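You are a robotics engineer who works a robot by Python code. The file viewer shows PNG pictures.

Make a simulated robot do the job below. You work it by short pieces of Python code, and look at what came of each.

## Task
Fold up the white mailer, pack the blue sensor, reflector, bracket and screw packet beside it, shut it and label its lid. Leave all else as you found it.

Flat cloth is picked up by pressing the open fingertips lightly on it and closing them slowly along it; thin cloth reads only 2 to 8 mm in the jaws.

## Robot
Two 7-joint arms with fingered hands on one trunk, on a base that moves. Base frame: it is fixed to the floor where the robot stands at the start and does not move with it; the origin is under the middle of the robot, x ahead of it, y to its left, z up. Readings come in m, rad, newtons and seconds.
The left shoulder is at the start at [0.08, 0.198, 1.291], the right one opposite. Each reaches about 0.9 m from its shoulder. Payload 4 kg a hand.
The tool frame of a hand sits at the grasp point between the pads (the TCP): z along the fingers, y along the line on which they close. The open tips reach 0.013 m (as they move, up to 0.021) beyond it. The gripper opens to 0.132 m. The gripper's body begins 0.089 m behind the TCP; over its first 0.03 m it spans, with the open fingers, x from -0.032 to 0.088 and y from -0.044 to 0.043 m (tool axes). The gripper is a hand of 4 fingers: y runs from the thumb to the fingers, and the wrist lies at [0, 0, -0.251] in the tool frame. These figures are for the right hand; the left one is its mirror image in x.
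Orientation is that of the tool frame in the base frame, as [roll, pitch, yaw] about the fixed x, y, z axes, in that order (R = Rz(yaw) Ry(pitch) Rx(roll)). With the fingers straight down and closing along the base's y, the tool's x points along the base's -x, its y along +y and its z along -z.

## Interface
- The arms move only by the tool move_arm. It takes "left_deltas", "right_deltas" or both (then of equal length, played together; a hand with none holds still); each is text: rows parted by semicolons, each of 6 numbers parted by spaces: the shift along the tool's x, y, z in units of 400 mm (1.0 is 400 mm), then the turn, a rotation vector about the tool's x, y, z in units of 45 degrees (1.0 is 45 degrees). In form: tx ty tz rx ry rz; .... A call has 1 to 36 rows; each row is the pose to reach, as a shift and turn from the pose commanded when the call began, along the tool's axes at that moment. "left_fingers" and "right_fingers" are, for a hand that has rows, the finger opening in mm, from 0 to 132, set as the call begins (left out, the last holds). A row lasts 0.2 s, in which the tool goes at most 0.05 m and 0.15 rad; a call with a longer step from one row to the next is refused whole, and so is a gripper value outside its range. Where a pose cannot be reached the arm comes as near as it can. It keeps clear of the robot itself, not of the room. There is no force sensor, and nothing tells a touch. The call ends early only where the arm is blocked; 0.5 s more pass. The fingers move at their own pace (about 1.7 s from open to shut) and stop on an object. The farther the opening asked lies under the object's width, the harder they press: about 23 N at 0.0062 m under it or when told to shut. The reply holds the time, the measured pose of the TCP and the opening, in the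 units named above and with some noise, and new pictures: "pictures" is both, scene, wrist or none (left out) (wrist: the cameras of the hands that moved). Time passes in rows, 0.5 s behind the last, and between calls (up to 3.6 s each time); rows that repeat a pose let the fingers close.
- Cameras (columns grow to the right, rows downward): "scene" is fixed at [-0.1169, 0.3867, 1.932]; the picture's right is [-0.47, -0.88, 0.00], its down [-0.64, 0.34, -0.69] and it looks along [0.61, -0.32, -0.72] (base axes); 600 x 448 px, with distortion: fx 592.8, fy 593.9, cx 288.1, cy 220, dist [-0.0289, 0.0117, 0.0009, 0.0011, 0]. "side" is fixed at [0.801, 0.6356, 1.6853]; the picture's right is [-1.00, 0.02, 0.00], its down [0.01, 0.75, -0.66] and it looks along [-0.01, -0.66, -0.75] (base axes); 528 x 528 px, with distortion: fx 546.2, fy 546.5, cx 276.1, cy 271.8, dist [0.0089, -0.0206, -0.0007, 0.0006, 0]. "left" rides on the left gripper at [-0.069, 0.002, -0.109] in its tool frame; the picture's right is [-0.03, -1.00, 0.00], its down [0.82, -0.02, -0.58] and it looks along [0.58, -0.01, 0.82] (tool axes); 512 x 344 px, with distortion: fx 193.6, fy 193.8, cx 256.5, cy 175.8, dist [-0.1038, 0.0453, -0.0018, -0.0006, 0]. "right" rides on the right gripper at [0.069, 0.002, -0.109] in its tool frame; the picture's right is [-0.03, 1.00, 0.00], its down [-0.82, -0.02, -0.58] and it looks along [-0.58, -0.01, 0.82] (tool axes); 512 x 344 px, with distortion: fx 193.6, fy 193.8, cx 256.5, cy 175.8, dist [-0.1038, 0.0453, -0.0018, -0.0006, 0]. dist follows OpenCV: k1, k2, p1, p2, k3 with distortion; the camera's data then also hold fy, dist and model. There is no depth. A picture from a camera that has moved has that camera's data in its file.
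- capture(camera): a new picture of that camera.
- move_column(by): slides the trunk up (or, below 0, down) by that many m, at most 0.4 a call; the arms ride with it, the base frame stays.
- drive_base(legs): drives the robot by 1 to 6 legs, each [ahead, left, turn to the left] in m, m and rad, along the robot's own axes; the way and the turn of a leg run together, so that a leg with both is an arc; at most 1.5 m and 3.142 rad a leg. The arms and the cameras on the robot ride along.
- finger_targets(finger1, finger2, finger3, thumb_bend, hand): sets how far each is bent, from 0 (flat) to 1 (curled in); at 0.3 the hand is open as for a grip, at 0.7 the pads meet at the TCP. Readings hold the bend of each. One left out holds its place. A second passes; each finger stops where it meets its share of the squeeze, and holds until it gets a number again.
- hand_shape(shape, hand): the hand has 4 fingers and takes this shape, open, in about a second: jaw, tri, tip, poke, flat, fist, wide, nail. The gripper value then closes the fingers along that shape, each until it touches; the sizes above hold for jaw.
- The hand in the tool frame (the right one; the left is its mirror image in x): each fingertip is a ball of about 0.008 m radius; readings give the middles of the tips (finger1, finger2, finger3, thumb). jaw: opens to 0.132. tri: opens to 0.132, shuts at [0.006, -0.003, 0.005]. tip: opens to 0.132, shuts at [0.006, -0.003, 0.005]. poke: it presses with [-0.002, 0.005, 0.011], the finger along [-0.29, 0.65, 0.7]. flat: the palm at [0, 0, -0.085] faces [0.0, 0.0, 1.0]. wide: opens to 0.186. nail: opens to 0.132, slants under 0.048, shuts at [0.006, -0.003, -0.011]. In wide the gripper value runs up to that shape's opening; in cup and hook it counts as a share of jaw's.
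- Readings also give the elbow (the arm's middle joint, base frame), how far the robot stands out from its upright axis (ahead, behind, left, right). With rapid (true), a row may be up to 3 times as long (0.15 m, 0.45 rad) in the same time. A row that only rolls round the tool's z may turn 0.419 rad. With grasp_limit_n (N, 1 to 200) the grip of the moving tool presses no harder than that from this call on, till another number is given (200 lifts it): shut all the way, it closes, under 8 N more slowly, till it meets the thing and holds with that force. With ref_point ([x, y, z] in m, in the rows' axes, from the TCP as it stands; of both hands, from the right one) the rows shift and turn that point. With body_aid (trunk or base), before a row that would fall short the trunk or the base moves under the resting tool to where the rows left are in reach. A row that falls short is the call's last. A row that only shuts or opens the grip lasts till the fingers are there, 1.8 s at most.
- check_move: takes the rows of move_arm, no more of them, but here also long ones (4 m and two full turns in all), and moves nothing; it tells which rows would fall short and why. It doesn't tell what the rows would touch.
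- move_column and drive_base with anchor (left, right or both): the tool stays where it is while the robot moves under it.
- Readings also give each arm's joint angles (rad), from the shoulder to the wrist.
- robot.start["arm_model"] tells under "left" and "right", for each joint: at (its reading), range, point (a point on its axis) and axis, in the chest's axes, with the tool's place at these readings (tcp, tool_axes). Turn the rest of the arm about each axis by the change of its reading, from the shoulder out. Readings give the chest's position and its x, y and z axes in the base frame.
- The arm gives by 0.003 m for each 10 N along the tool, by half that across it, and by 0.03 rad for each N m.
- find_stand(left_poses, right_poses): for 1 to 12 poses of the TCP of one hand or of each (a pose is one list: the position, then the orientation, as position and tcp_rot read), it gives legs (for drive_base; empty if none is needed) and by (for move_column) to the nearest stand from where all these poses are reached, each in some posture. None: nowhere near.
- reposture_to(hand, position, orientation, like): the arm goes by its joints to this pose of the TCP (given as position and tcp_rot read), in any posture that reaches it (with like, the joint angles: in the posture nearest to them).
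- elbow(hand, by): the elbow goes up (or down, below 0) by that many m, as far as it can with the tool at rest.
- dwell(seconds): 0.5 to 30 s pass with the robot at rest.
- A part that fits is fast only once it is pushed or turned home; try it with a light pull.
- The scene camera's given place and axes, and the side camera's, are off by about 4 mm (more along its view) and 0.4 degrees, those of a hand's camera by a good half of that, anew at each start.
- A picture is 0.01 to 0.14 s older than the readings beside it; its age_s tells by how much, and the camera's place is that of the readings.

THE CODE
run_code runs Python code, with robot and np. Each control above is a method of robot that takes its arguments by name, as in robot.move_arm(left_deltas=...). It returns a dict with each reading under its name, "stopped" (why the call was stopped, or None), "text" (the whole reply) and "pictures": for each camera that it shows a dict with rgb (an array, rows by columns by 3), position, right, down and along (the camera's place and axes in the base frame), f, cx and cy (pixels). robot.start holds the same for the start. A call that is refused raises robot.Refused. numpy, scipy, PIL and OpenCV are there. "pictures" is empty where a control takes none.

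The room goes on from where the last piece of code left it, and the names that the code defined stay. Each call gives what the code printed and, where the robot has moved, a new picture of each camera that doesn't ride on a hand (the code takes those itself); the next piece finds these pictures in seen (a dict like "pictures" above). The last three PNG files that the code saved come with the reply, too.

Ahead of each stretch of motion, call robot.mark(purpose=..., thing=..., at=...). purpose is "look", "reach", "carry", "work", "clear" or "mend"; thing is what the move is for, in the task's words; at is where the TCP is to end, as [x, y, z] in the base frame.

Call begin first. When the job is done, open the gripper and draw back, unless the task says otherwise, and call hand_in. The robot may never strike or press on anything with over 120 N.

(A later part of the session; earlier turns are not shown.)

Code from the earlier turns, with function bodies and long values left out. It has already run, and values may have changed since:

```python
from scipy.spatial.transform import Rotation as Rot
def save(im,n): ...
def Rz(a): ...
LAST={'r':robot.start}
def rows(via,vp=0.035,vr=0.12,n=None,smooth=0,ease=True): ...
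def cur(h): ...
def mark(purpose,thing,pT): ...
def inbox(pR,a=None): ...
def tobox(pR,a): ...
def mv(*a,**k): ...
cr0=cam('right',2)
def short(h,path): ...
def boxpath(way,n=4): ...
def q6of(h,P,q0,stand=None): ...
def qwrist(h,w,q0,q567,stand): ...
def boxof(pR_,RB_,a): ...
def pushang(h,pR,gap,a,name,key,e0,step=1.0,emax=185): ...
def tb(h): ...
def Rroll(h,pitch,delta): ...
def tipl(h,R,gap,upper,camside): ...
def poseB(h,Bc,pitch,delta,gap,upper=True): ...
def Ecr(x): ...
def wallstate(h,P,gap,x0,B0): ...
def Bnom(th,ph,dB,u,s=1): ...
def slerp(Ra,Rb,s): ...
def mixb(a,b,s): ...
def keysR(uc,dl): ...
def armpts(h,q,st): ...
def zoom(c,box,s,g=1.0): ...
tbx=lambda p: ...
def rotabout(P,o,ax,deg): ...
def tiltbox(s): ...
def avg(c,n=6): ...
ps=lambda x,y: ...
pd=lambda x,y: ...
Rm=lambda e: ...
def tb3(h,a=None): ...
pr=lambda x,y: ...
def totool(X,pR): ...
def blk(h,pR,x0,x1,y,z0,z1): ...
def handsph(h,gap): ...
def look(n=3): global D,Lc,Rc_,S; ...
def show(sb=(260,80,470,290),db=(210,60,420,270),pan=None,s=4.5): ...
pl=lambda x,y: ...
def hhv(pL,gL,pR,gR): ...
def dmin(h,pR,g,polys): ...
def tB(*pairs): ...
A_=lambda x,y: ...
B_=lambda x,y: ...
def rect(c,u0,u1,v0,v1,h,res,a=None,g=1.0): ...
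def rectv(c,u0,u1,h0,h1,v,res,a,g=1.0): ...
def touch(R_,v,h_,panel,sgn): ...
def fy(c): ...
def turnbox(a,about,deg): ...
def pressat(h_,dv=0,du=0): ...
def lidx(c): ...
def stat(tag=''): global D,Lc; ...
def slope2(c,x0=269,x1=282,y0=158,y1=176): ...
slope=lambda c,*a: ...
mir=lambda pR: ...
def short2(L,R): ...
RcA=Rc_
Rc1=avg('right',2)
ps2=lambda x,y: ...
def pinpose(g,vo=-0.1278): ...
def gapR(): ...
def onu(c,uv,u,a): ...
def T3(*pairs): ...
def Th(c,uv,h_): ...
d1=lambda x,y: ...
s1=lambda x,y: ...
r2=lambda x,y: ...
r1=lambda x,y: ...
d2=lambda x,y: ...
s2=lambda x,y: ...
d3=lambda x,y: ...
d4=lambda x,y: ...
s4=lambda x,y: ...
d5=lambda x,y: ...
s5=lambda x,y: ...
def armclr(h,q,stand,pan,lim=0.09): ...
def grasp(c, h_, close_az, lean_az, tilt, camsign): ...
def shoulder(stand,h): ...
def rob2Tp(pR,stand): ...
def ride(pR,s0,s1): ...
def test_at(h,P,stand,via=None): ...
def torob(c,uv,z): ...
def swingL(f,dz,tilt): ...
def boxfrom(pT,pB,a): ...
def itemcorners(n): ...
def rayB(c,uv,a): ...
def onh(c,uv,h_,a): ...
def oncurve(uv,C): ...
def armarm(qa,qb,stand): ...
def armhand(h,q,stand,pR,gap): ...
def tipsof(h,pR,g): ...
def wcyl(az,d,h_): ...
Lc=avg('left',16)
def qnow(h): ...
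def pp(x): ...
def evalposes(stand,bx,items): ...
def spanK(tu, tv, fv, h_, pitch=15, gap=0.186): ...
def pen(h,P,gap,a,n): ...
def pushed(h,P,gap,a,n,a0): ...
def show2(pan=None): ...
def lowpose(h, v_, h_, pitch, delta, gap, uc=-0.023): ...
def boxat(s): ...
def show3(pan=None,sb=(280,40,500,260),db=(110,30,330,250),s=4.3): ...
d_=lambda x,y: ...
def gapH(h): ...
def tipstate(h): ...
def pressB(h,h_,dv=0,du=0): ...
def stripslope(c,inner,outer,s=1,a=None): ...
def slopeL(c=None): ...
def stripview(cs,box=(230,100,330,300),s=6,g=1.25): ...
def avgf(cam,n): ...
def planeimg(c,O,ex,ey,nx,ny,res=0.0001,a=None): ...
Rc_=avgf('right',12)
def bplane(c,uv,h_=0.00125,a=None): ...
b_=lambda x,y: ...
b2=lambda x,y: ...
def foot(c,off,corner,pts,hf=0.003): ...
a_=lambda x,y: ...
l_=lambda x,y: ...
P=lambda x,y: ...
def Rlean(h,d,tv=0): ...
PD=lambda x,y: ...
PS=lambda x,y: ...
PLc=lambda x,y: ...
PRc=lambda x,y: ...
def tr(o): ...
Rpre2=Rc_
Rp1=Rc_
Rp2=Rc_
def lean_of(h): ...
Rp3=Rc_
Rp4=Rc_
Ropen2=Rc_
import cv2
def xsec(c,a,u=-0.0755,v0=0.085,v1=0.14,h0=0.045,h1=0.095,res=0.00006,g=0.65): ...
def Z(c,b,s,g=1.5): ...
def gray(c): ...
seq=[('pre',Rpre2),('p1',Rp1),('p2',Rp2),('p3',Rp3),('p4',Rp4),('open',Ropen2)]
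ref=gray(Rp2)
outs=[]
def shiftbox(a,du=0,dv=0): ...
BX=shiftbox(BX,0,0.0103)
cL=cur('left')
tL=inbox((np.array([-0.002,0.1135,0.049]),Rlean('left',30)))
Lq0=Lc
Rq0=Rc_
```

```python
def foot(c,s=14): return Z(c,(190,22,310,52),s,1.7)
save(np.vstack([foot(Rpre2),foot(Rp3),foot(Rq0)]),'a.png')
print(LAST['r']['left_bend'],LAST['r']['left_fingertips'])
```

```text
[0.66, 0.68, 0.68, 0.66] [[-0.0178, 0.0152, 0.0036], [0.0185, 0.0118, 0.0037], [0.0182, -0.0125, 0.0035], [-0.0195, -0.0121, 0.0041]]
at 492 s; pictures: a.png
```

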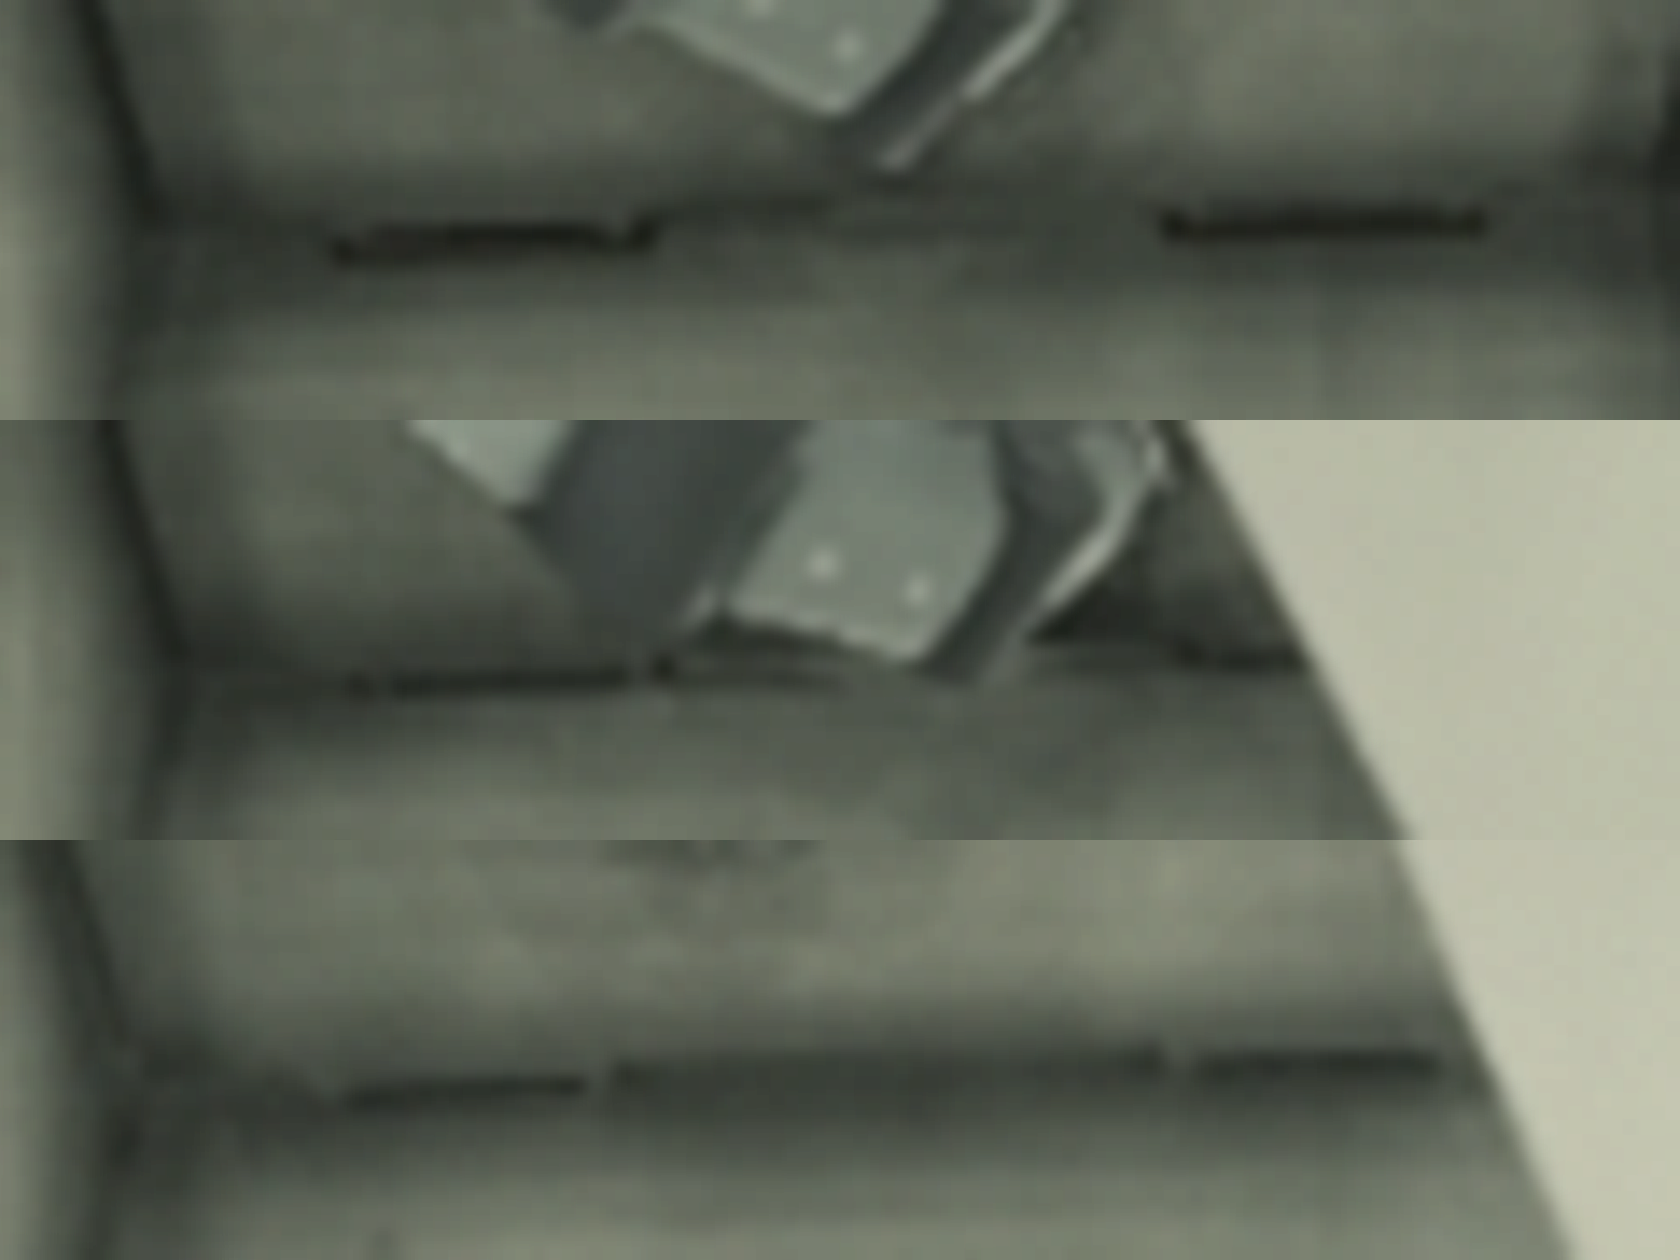

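```python
def st_(tag=''):
    look(4)
    print(tag,'tips',np.round(tb3('left')[:,1:]*1000,1).tolist(),'bend',LAST['r']['left_bend'],'open',LAST['r']['left_opening'],lean_of('left'))
    return Lc,Rc_
def xs(c,**k): return xsec(c,BX,u=-0.072,v0=0.100,v1=0.126,h0=0.066,h1=0.090,res=0.00004,**k)
mv(L=[cur('left')],lf=0,grasp_limit_n=200)
Lq1,Rq1=st_()
save(np.hstack([xs(Lq0),xs(Lq1)]),'a.png')
save(np.vstack([foot(Rq0),foot(Rq1)]),'b.png')
```

```text
TEXT ["left joints allow a turn about the tool's z of: [1.745, -4.538]"]
rows 1 clock 492.8
left T [0.2601 0.0519 0.0487] err mm [ 1.   0.5 -0.3] deg [ 0.2 -0.2 -0.3] open 0.0118 q [0.115, -0.154, 0.888, 1.354, 0.853, -1.958, -1.321]
 tips [[103.5, 38.5], [104.5, 54.5], [122.2, 54.3], [123.2, 35.9]] bend [0.7, 0.7, 0.71, 0.68] open 0.0118 (array([-0.0016,  0.1145,  0.0487]), 30.0, 0.1)
at 493 s; pictures: scene, side, a.png, b.png
```

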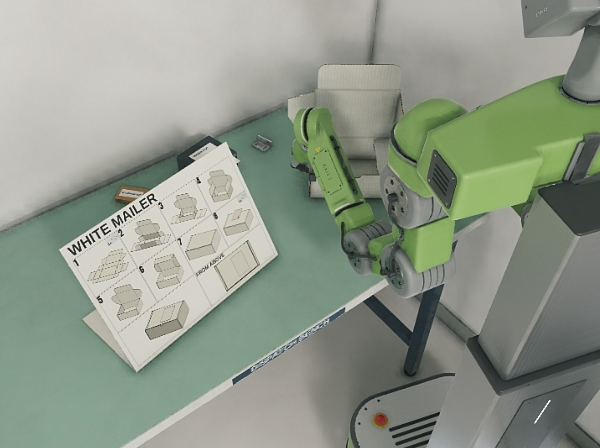

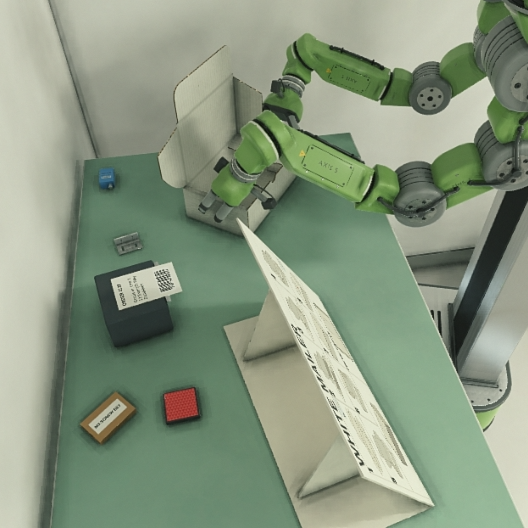

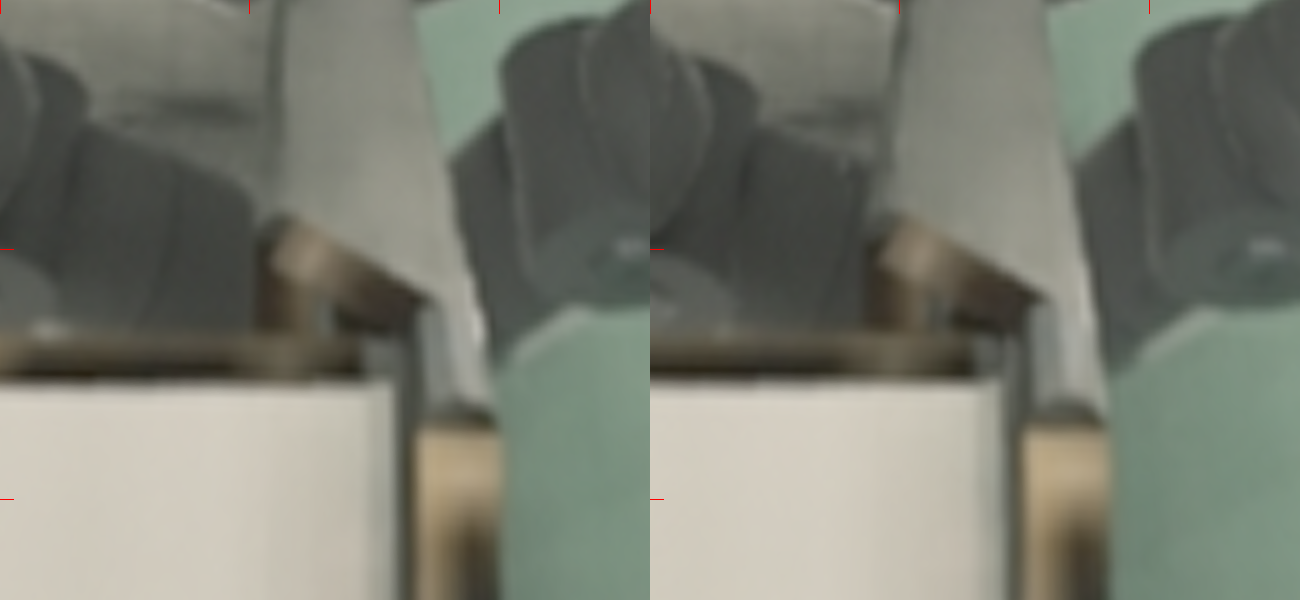

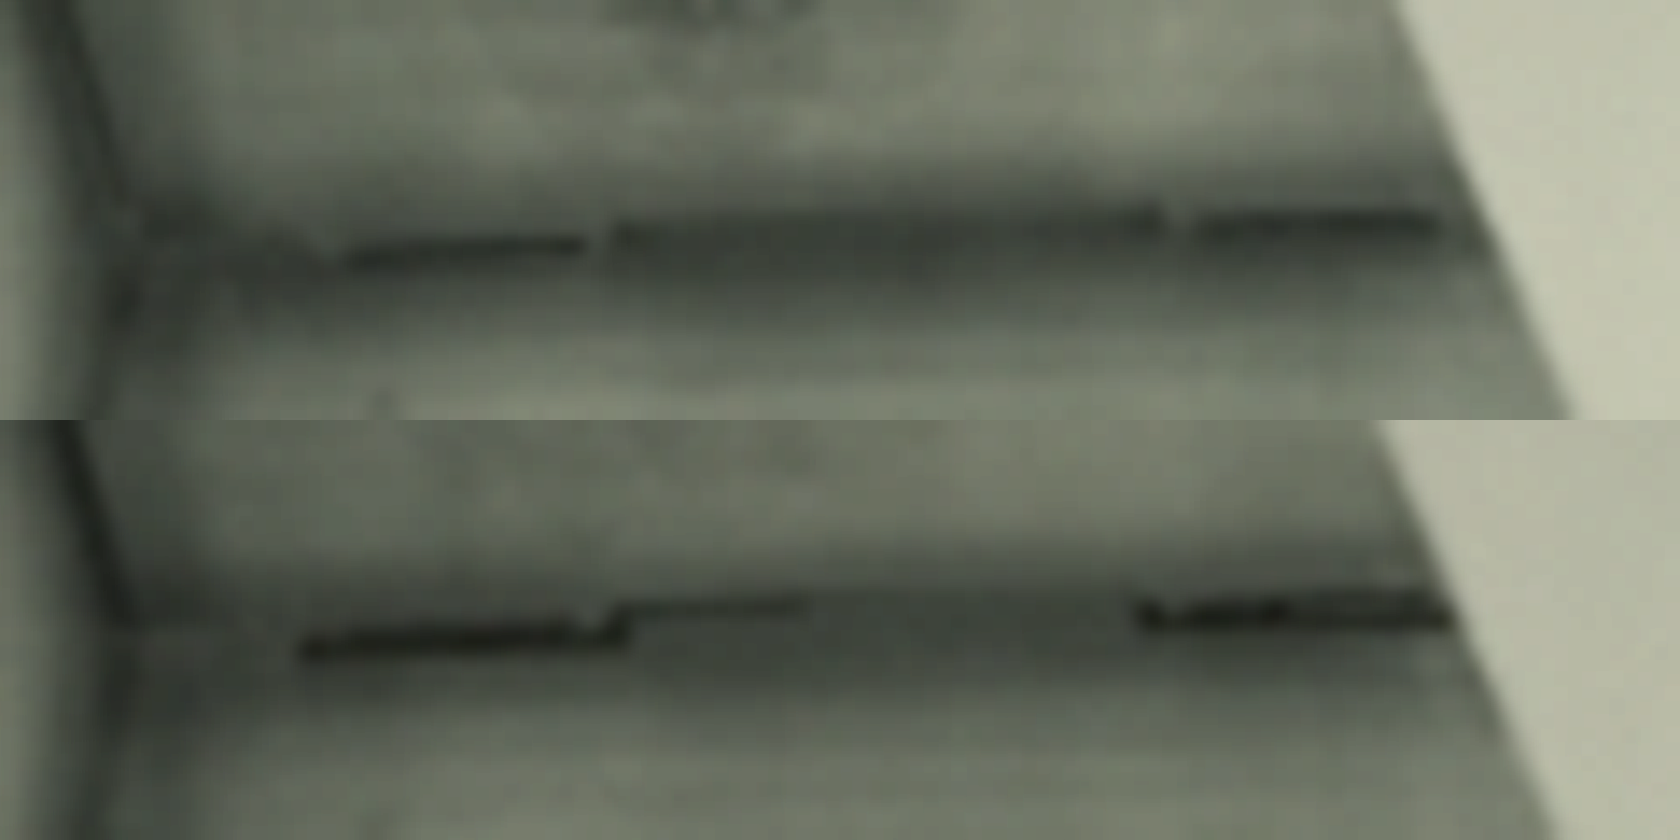

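```python
cL=cur('left')
mark('work','white mailer: press the left inner wall down',cL[0]+np.array([0,0,-0.009]))
mv(L=rows([cL,(cL[0]+np.array([0,0,-0.009]),cL[1])],n=2))
Lq2,Rq2=st_()
save(np.hstack([xs(Lq1),xs(Lq2)]),'a.png')
save(np.vstack([foot(Rq1),foot(Rq2)]),'b.png')
```

```text
TEXT ["left joints allow a turn about the tool's z of: [1.745, -4.538]"]
rows 2 clock 493.7
left T [0.2582 0.0519 0.0457] err mm [-1.   0.4  5.7] deg [-0.  -0.6 -0.2] open 0.0119 q [0.117, -0.157, 0.878, 1.358, 0.845, -1.937, -1.333]
 tips [[102.2, 35.3], [103.2, 51.6], [120.9, 51.4], [122.0, 32.8]] bend [0.7, 0.7, 0.71, 0.68] open 0.0119 (array([-0.003 ,  0.1132,  0.0457]), 30.5, 0.2)
at 494 s; pictures: scene, side, a.png, b.png
```

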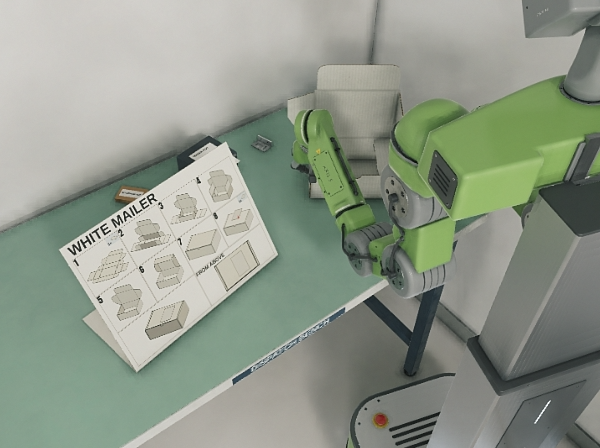

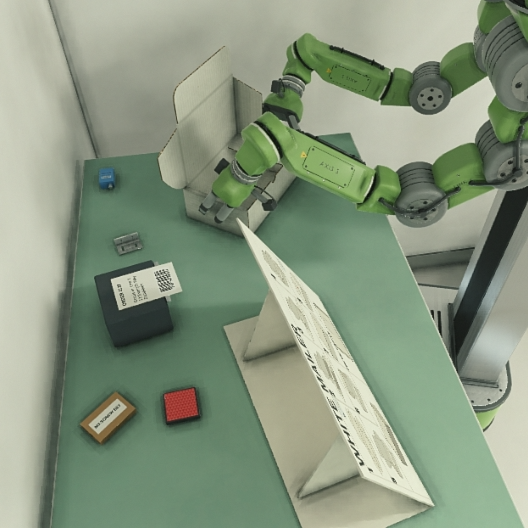

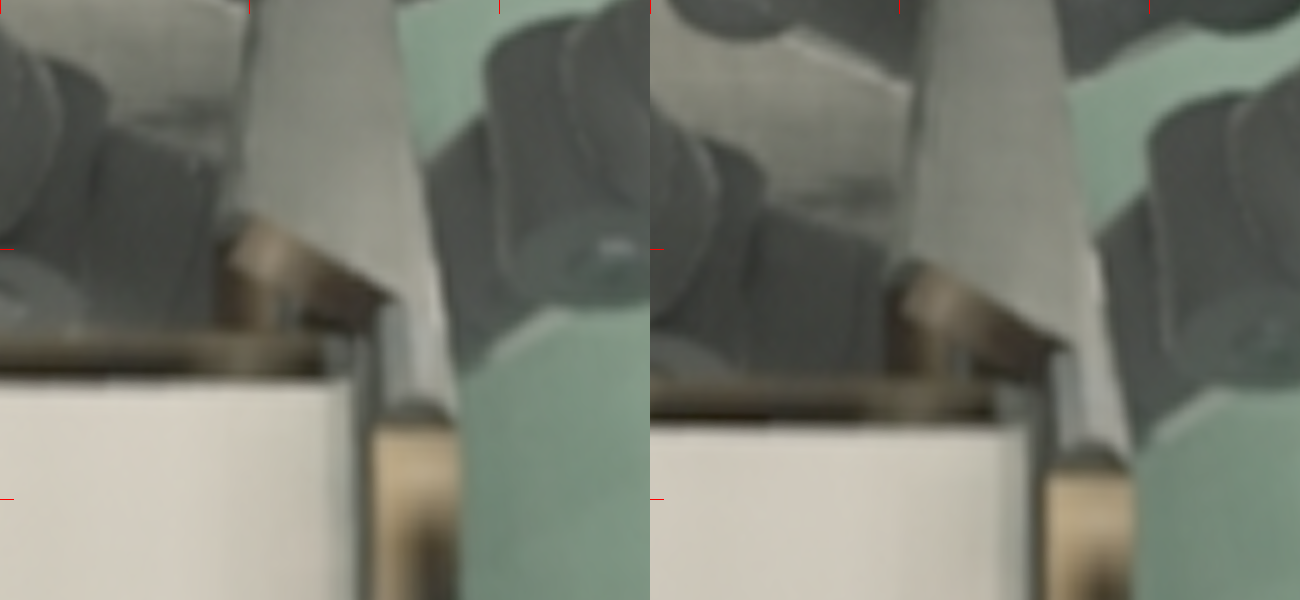

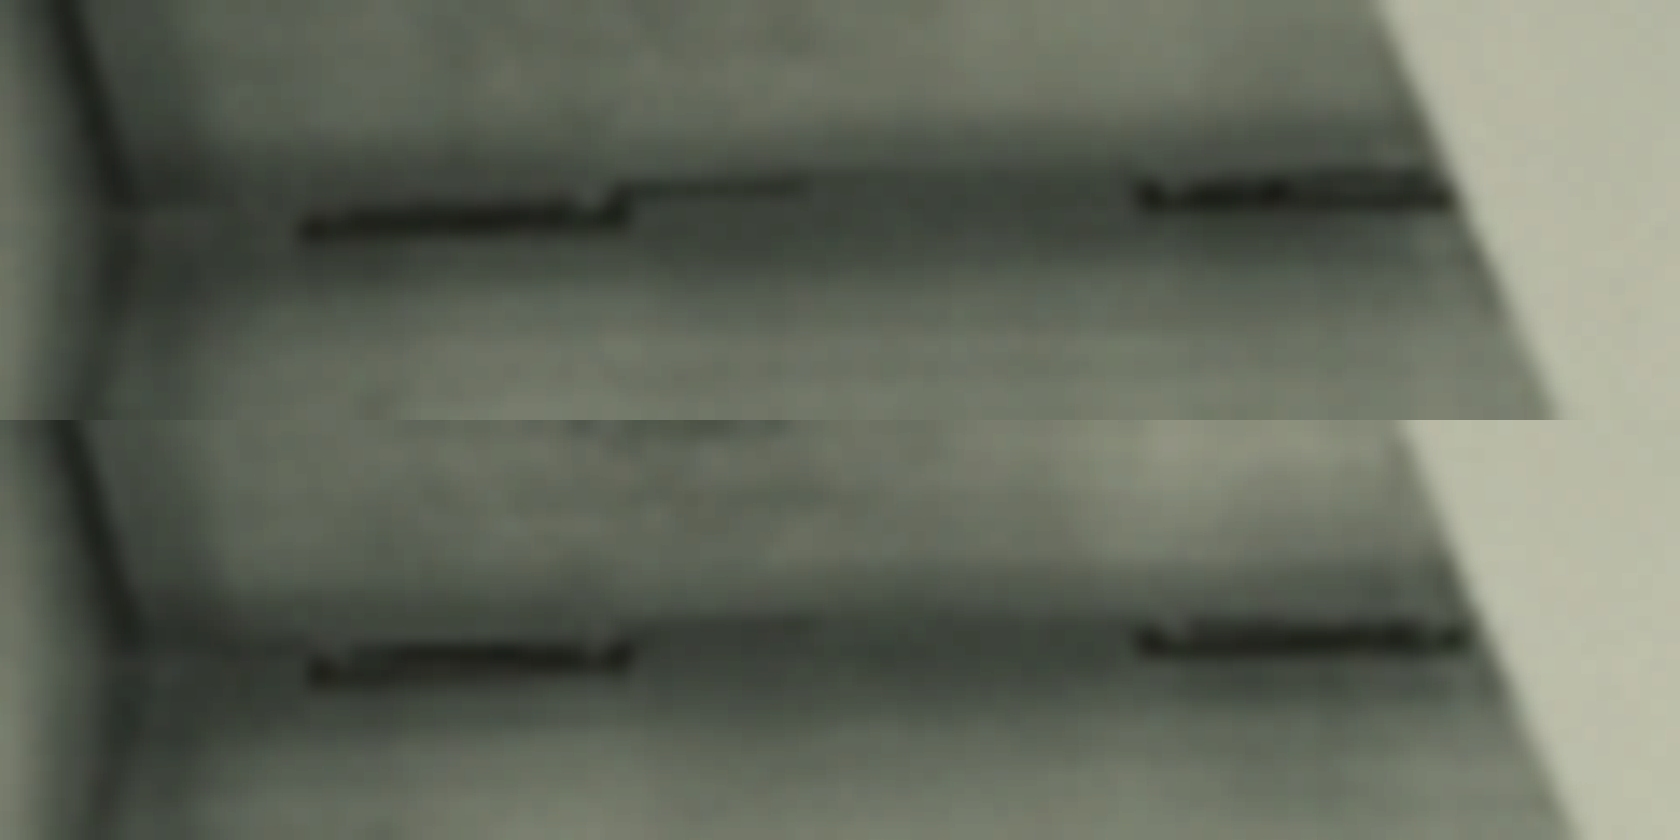

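```python
cL=cur('left')
mv(L=rows([cL,(cL[0]+np.array([0,0,-0.011]),cL[1])],n=3))
Lq3,Rq3=st_()
save(np.hstack([xs(Lq2),xs(Lq3)]),'a.png')
save(np.vstack([foot(Rq2),foot(Rq3)]),'b.png')
```

```text
TEXT ["left joints allow a turn about the tool's z of: [1.745, -4.538]"]
rows 3 clock 494.5
left T [0.2596 0.0512 0.0453] err mm [ 0.4 -0.2 16.3] deg [-0.2 -1.2 -0.2] open 0.0128 q [0.119, -0.157, 0.867, 1.361, 0.834, -1.913, -1.351]
 tips [[103.0, 35.0], [103.6, 51.3], [121.3, 51.2], [121.1, 33.7]] bend [0.7, 0.7, 0.71, 0.68] open 0.0128 (array([-0.0015,  0.1136,  0.0453]), 31.1, 0.5)
at 495 s; pictures: scene, side, a.png, b.png
```

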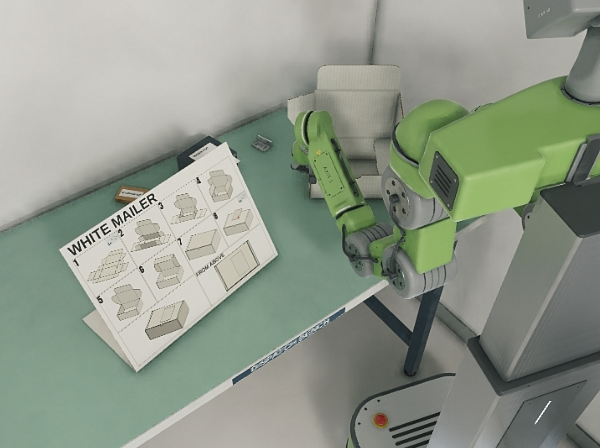

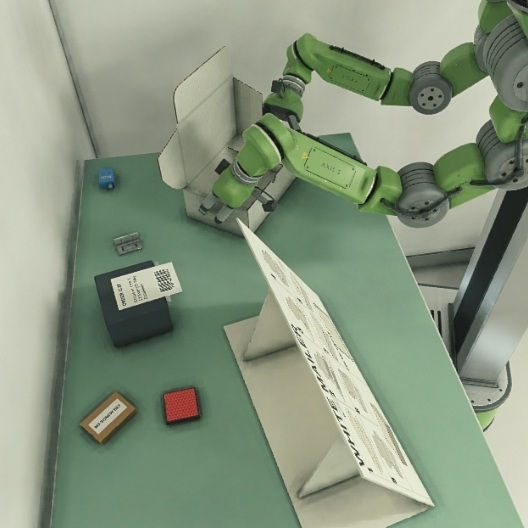

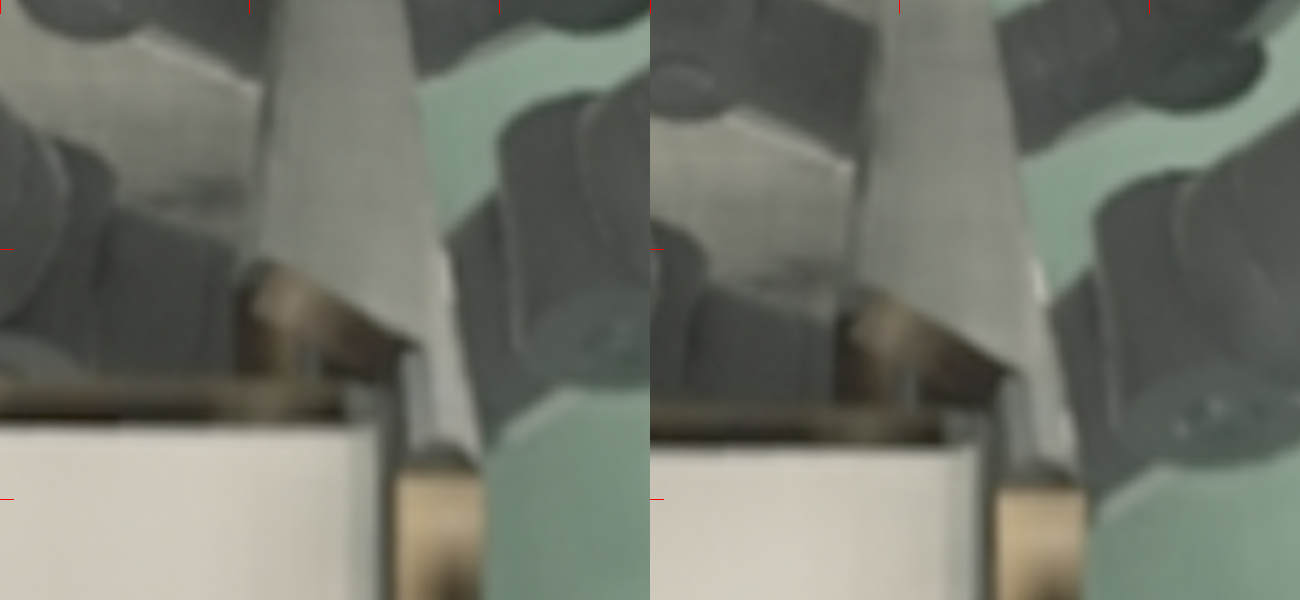

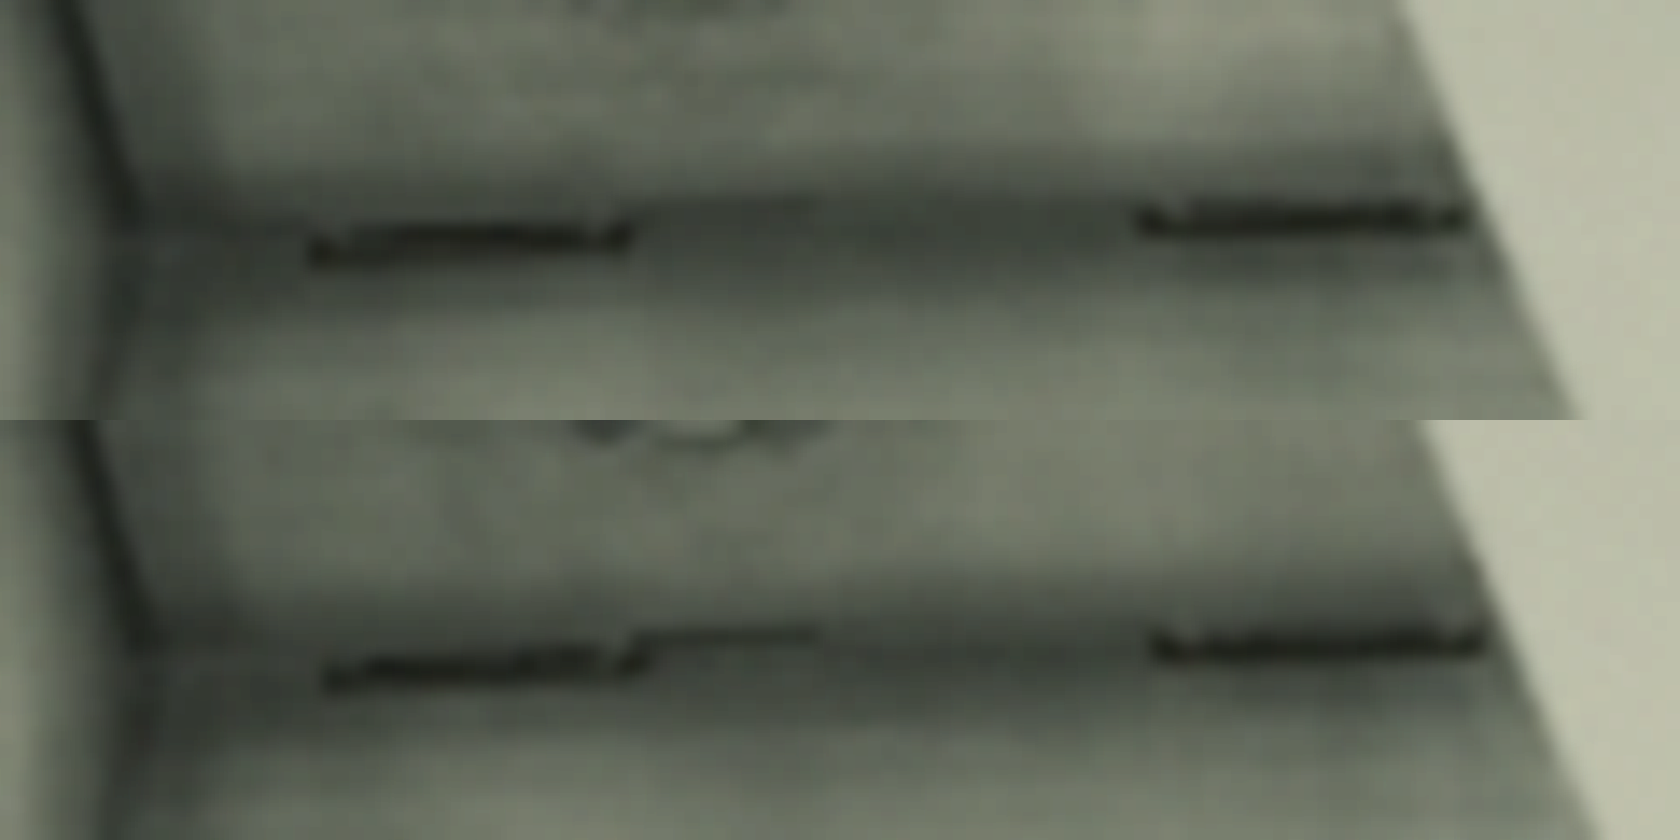

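```python
def Lpose(u,v,h,d,phi,pv=0.1125,ph=0.043):
    p=np.array([u,v,h]); Rr=Rot.from_rotvec([np.radians(phi),0,0]).as_matrix()
    return (np.array([u,v,h]), Rr@Rlean('left',d))
cL=cur('left'); print(tobox(cL,BX)[0])
tL=inbox(Lpose(-0.002,0.113,0.039,30,14))
PL=rows([cL,tL],n=5)
print(short('left',PL))
mark('work','white mailer: press the left inner wall down',tL[0])
mv(L=PL)
Lq4,Rq4=st_()
save(np.hstack([xs(Lq3),xs(Lq4)]),'a.png')
save(np.vstack([foot(Rq3),foot(Rq4)]),'b.png')
save(Z(Lc,(0,0,512,344),2.5,1.3),'c.png')
```

```text
[-0.002   0.1135  0.029 ]
every row is in reach
TEXT ["left joints allow a turn about the tool's z of: [1.571, -4.363]"]
rows 5 clock 496.0
left T [0.26   0.0497 0.0452] err mm [ 1.2 -1.4  6.2] deg [-0.3 -0.2  0.5] open 0.0129 q [-0.012, -0.202, 0.833, 1.461, 0.536, -1.833, -1.377]
 tips [[104.5, 33.0], [104.5, 50.3], [122.9, 53.9], [123.0, 35.1]] bend [0.7, 0.72, 0.68, 0.68] open 0.0129 (array([-0.0002,  0.1127,  0.0452]), 31.0, 12.3)
at 496 s; pictures: scene, side, a.png, b.png, c.png
```

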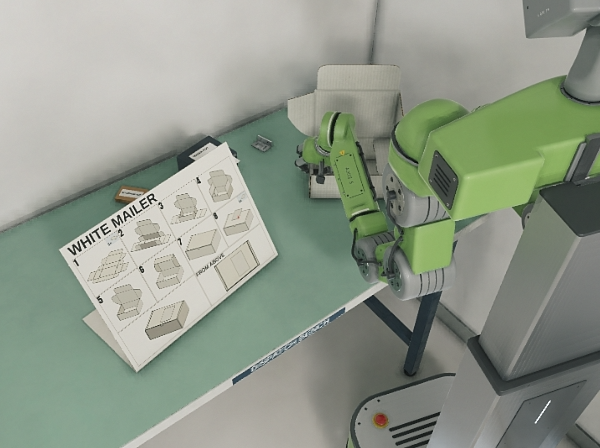

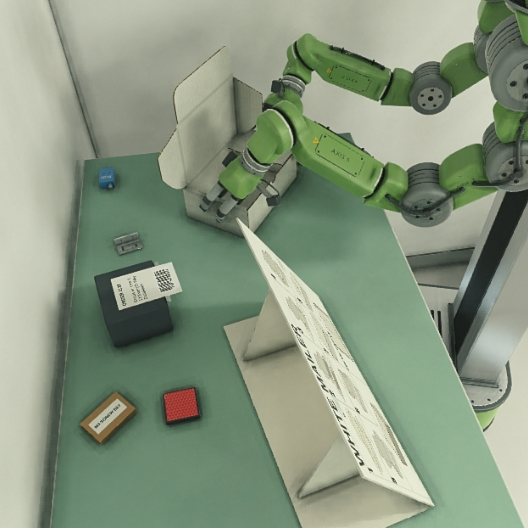

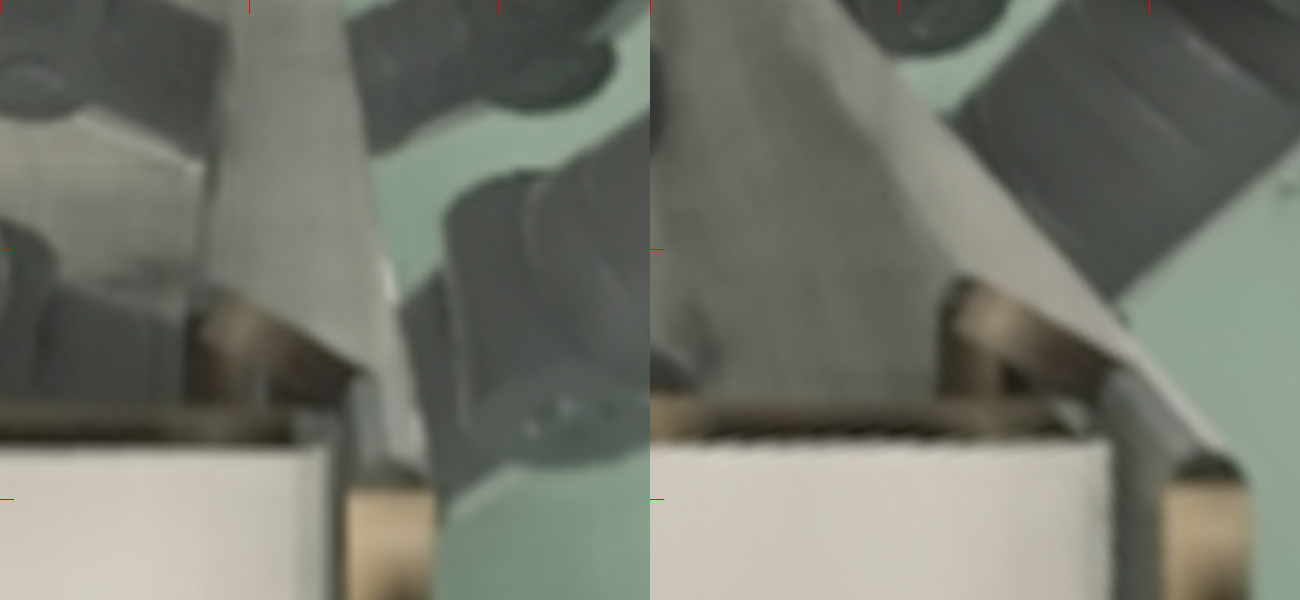

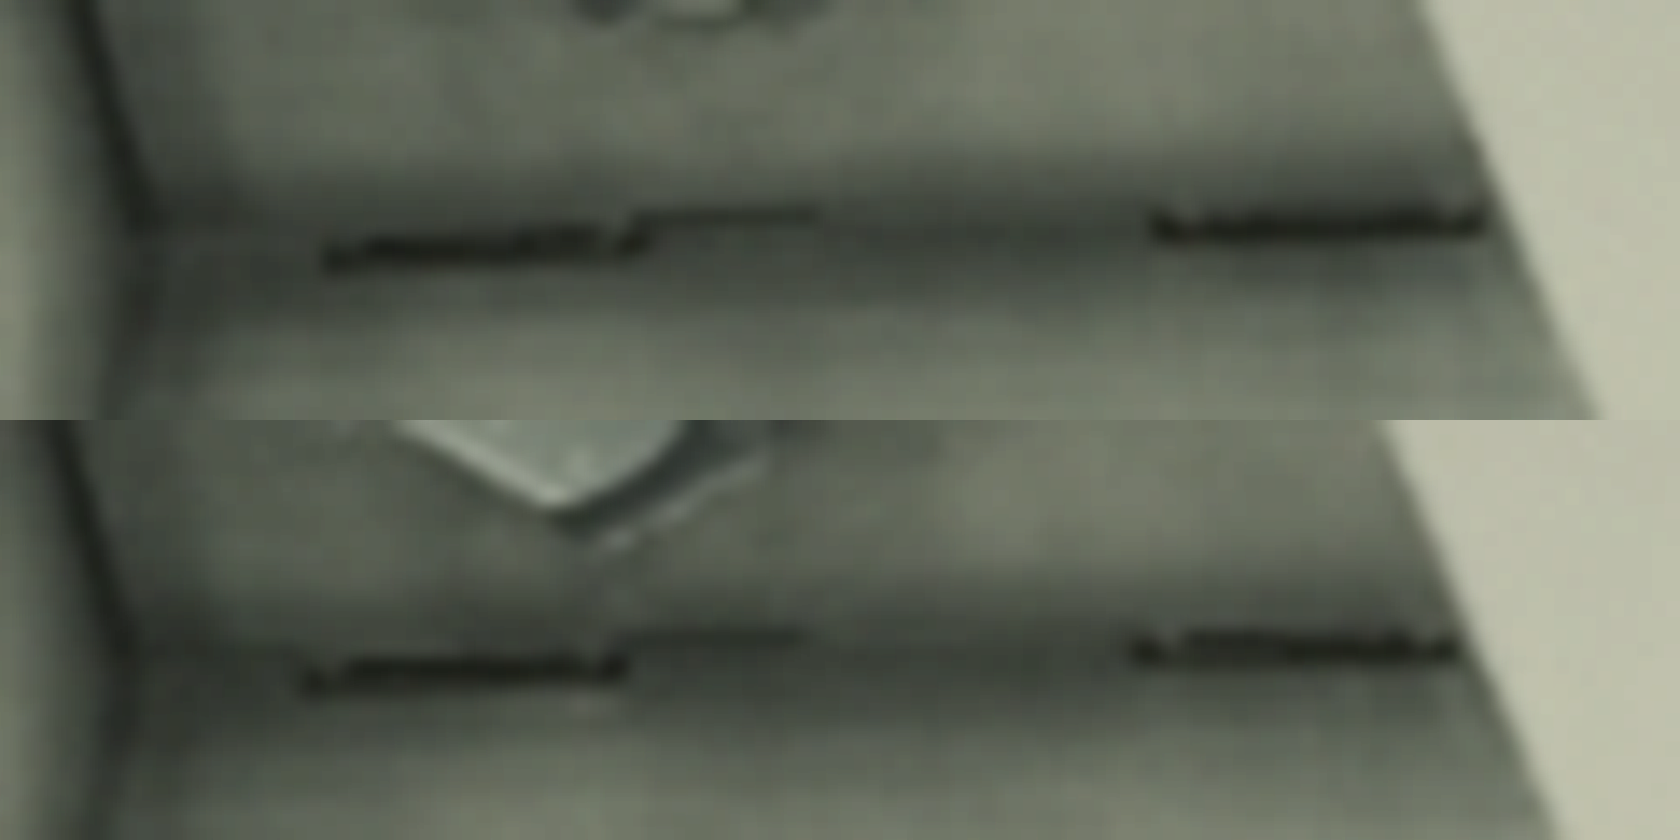

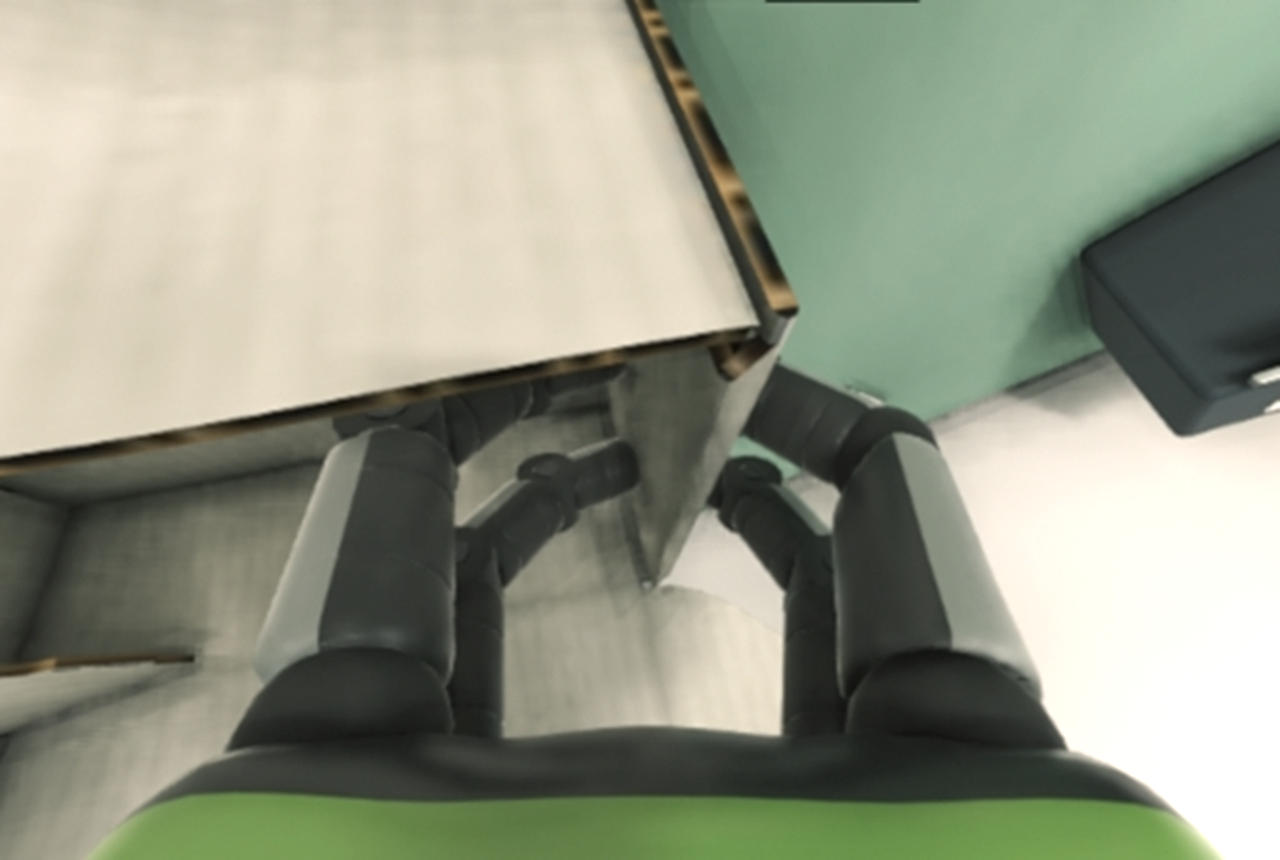

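```python
seqL=[Lq4]; seqR=[Rq4]
for lim in (15,10):
    mv(L=[cur('left')],lf=0,grasp_limit_n=lim)
    l_,r_=st_(lim); seqL.append(l_); seqR.append(r_)
save(np.hstack([xs(c) for c in seqL]),'a.png')
save(np.vstack([foot(c) for c in seqR]),'b.png')
```

```text
TEXT ["left joints allow a turn about the tool's z of: [1.571, -4.363]"]
rows 1 clock 496.7
left T [0.2599 0.05   0.0455] err mm [ 1.  -1.   6.5] deg [-0.3 -0.3  0.3] open 0.0117 q [-0.012, -0.202, 0.833, 1.461, 0.534, -1.831, -1.379]
15 tips [[104.8, 33.2], [104.6, 50.6], [123.0, 54.2], [123.3, 35.4]] bend [0.7, 0.71, 0.68, 0.68] open 0.0117 (array([-0.0006,  0.1129,  0.0455]), 31.2, 12.2)
TEXT ["left joints allow a turn about the tool's z of: [1.571, -4.363]"]
rows 1 clock 497.4
left T [0.2598 0.0501 0.0455] err mm [ 1.  -0.9  6.5] deg [-0.2 -0.3  0.2] open 0.0116 q [-0.012, -0.204, 0.833, 1.463, 0.531, -1.829, -1.382]
10 tips [[103.6, 32.1], [102.7, 51.0], [123.0, 54.2], [122.8, 34.8]] bend [0.69, 0.71, 0.68, 0.68] open 0.0116 (array([-0.0007,  0.1129,  0.0455]), 31.1, 12.2)
at 497 s; pictures: scene, side, a.png, b.png
```

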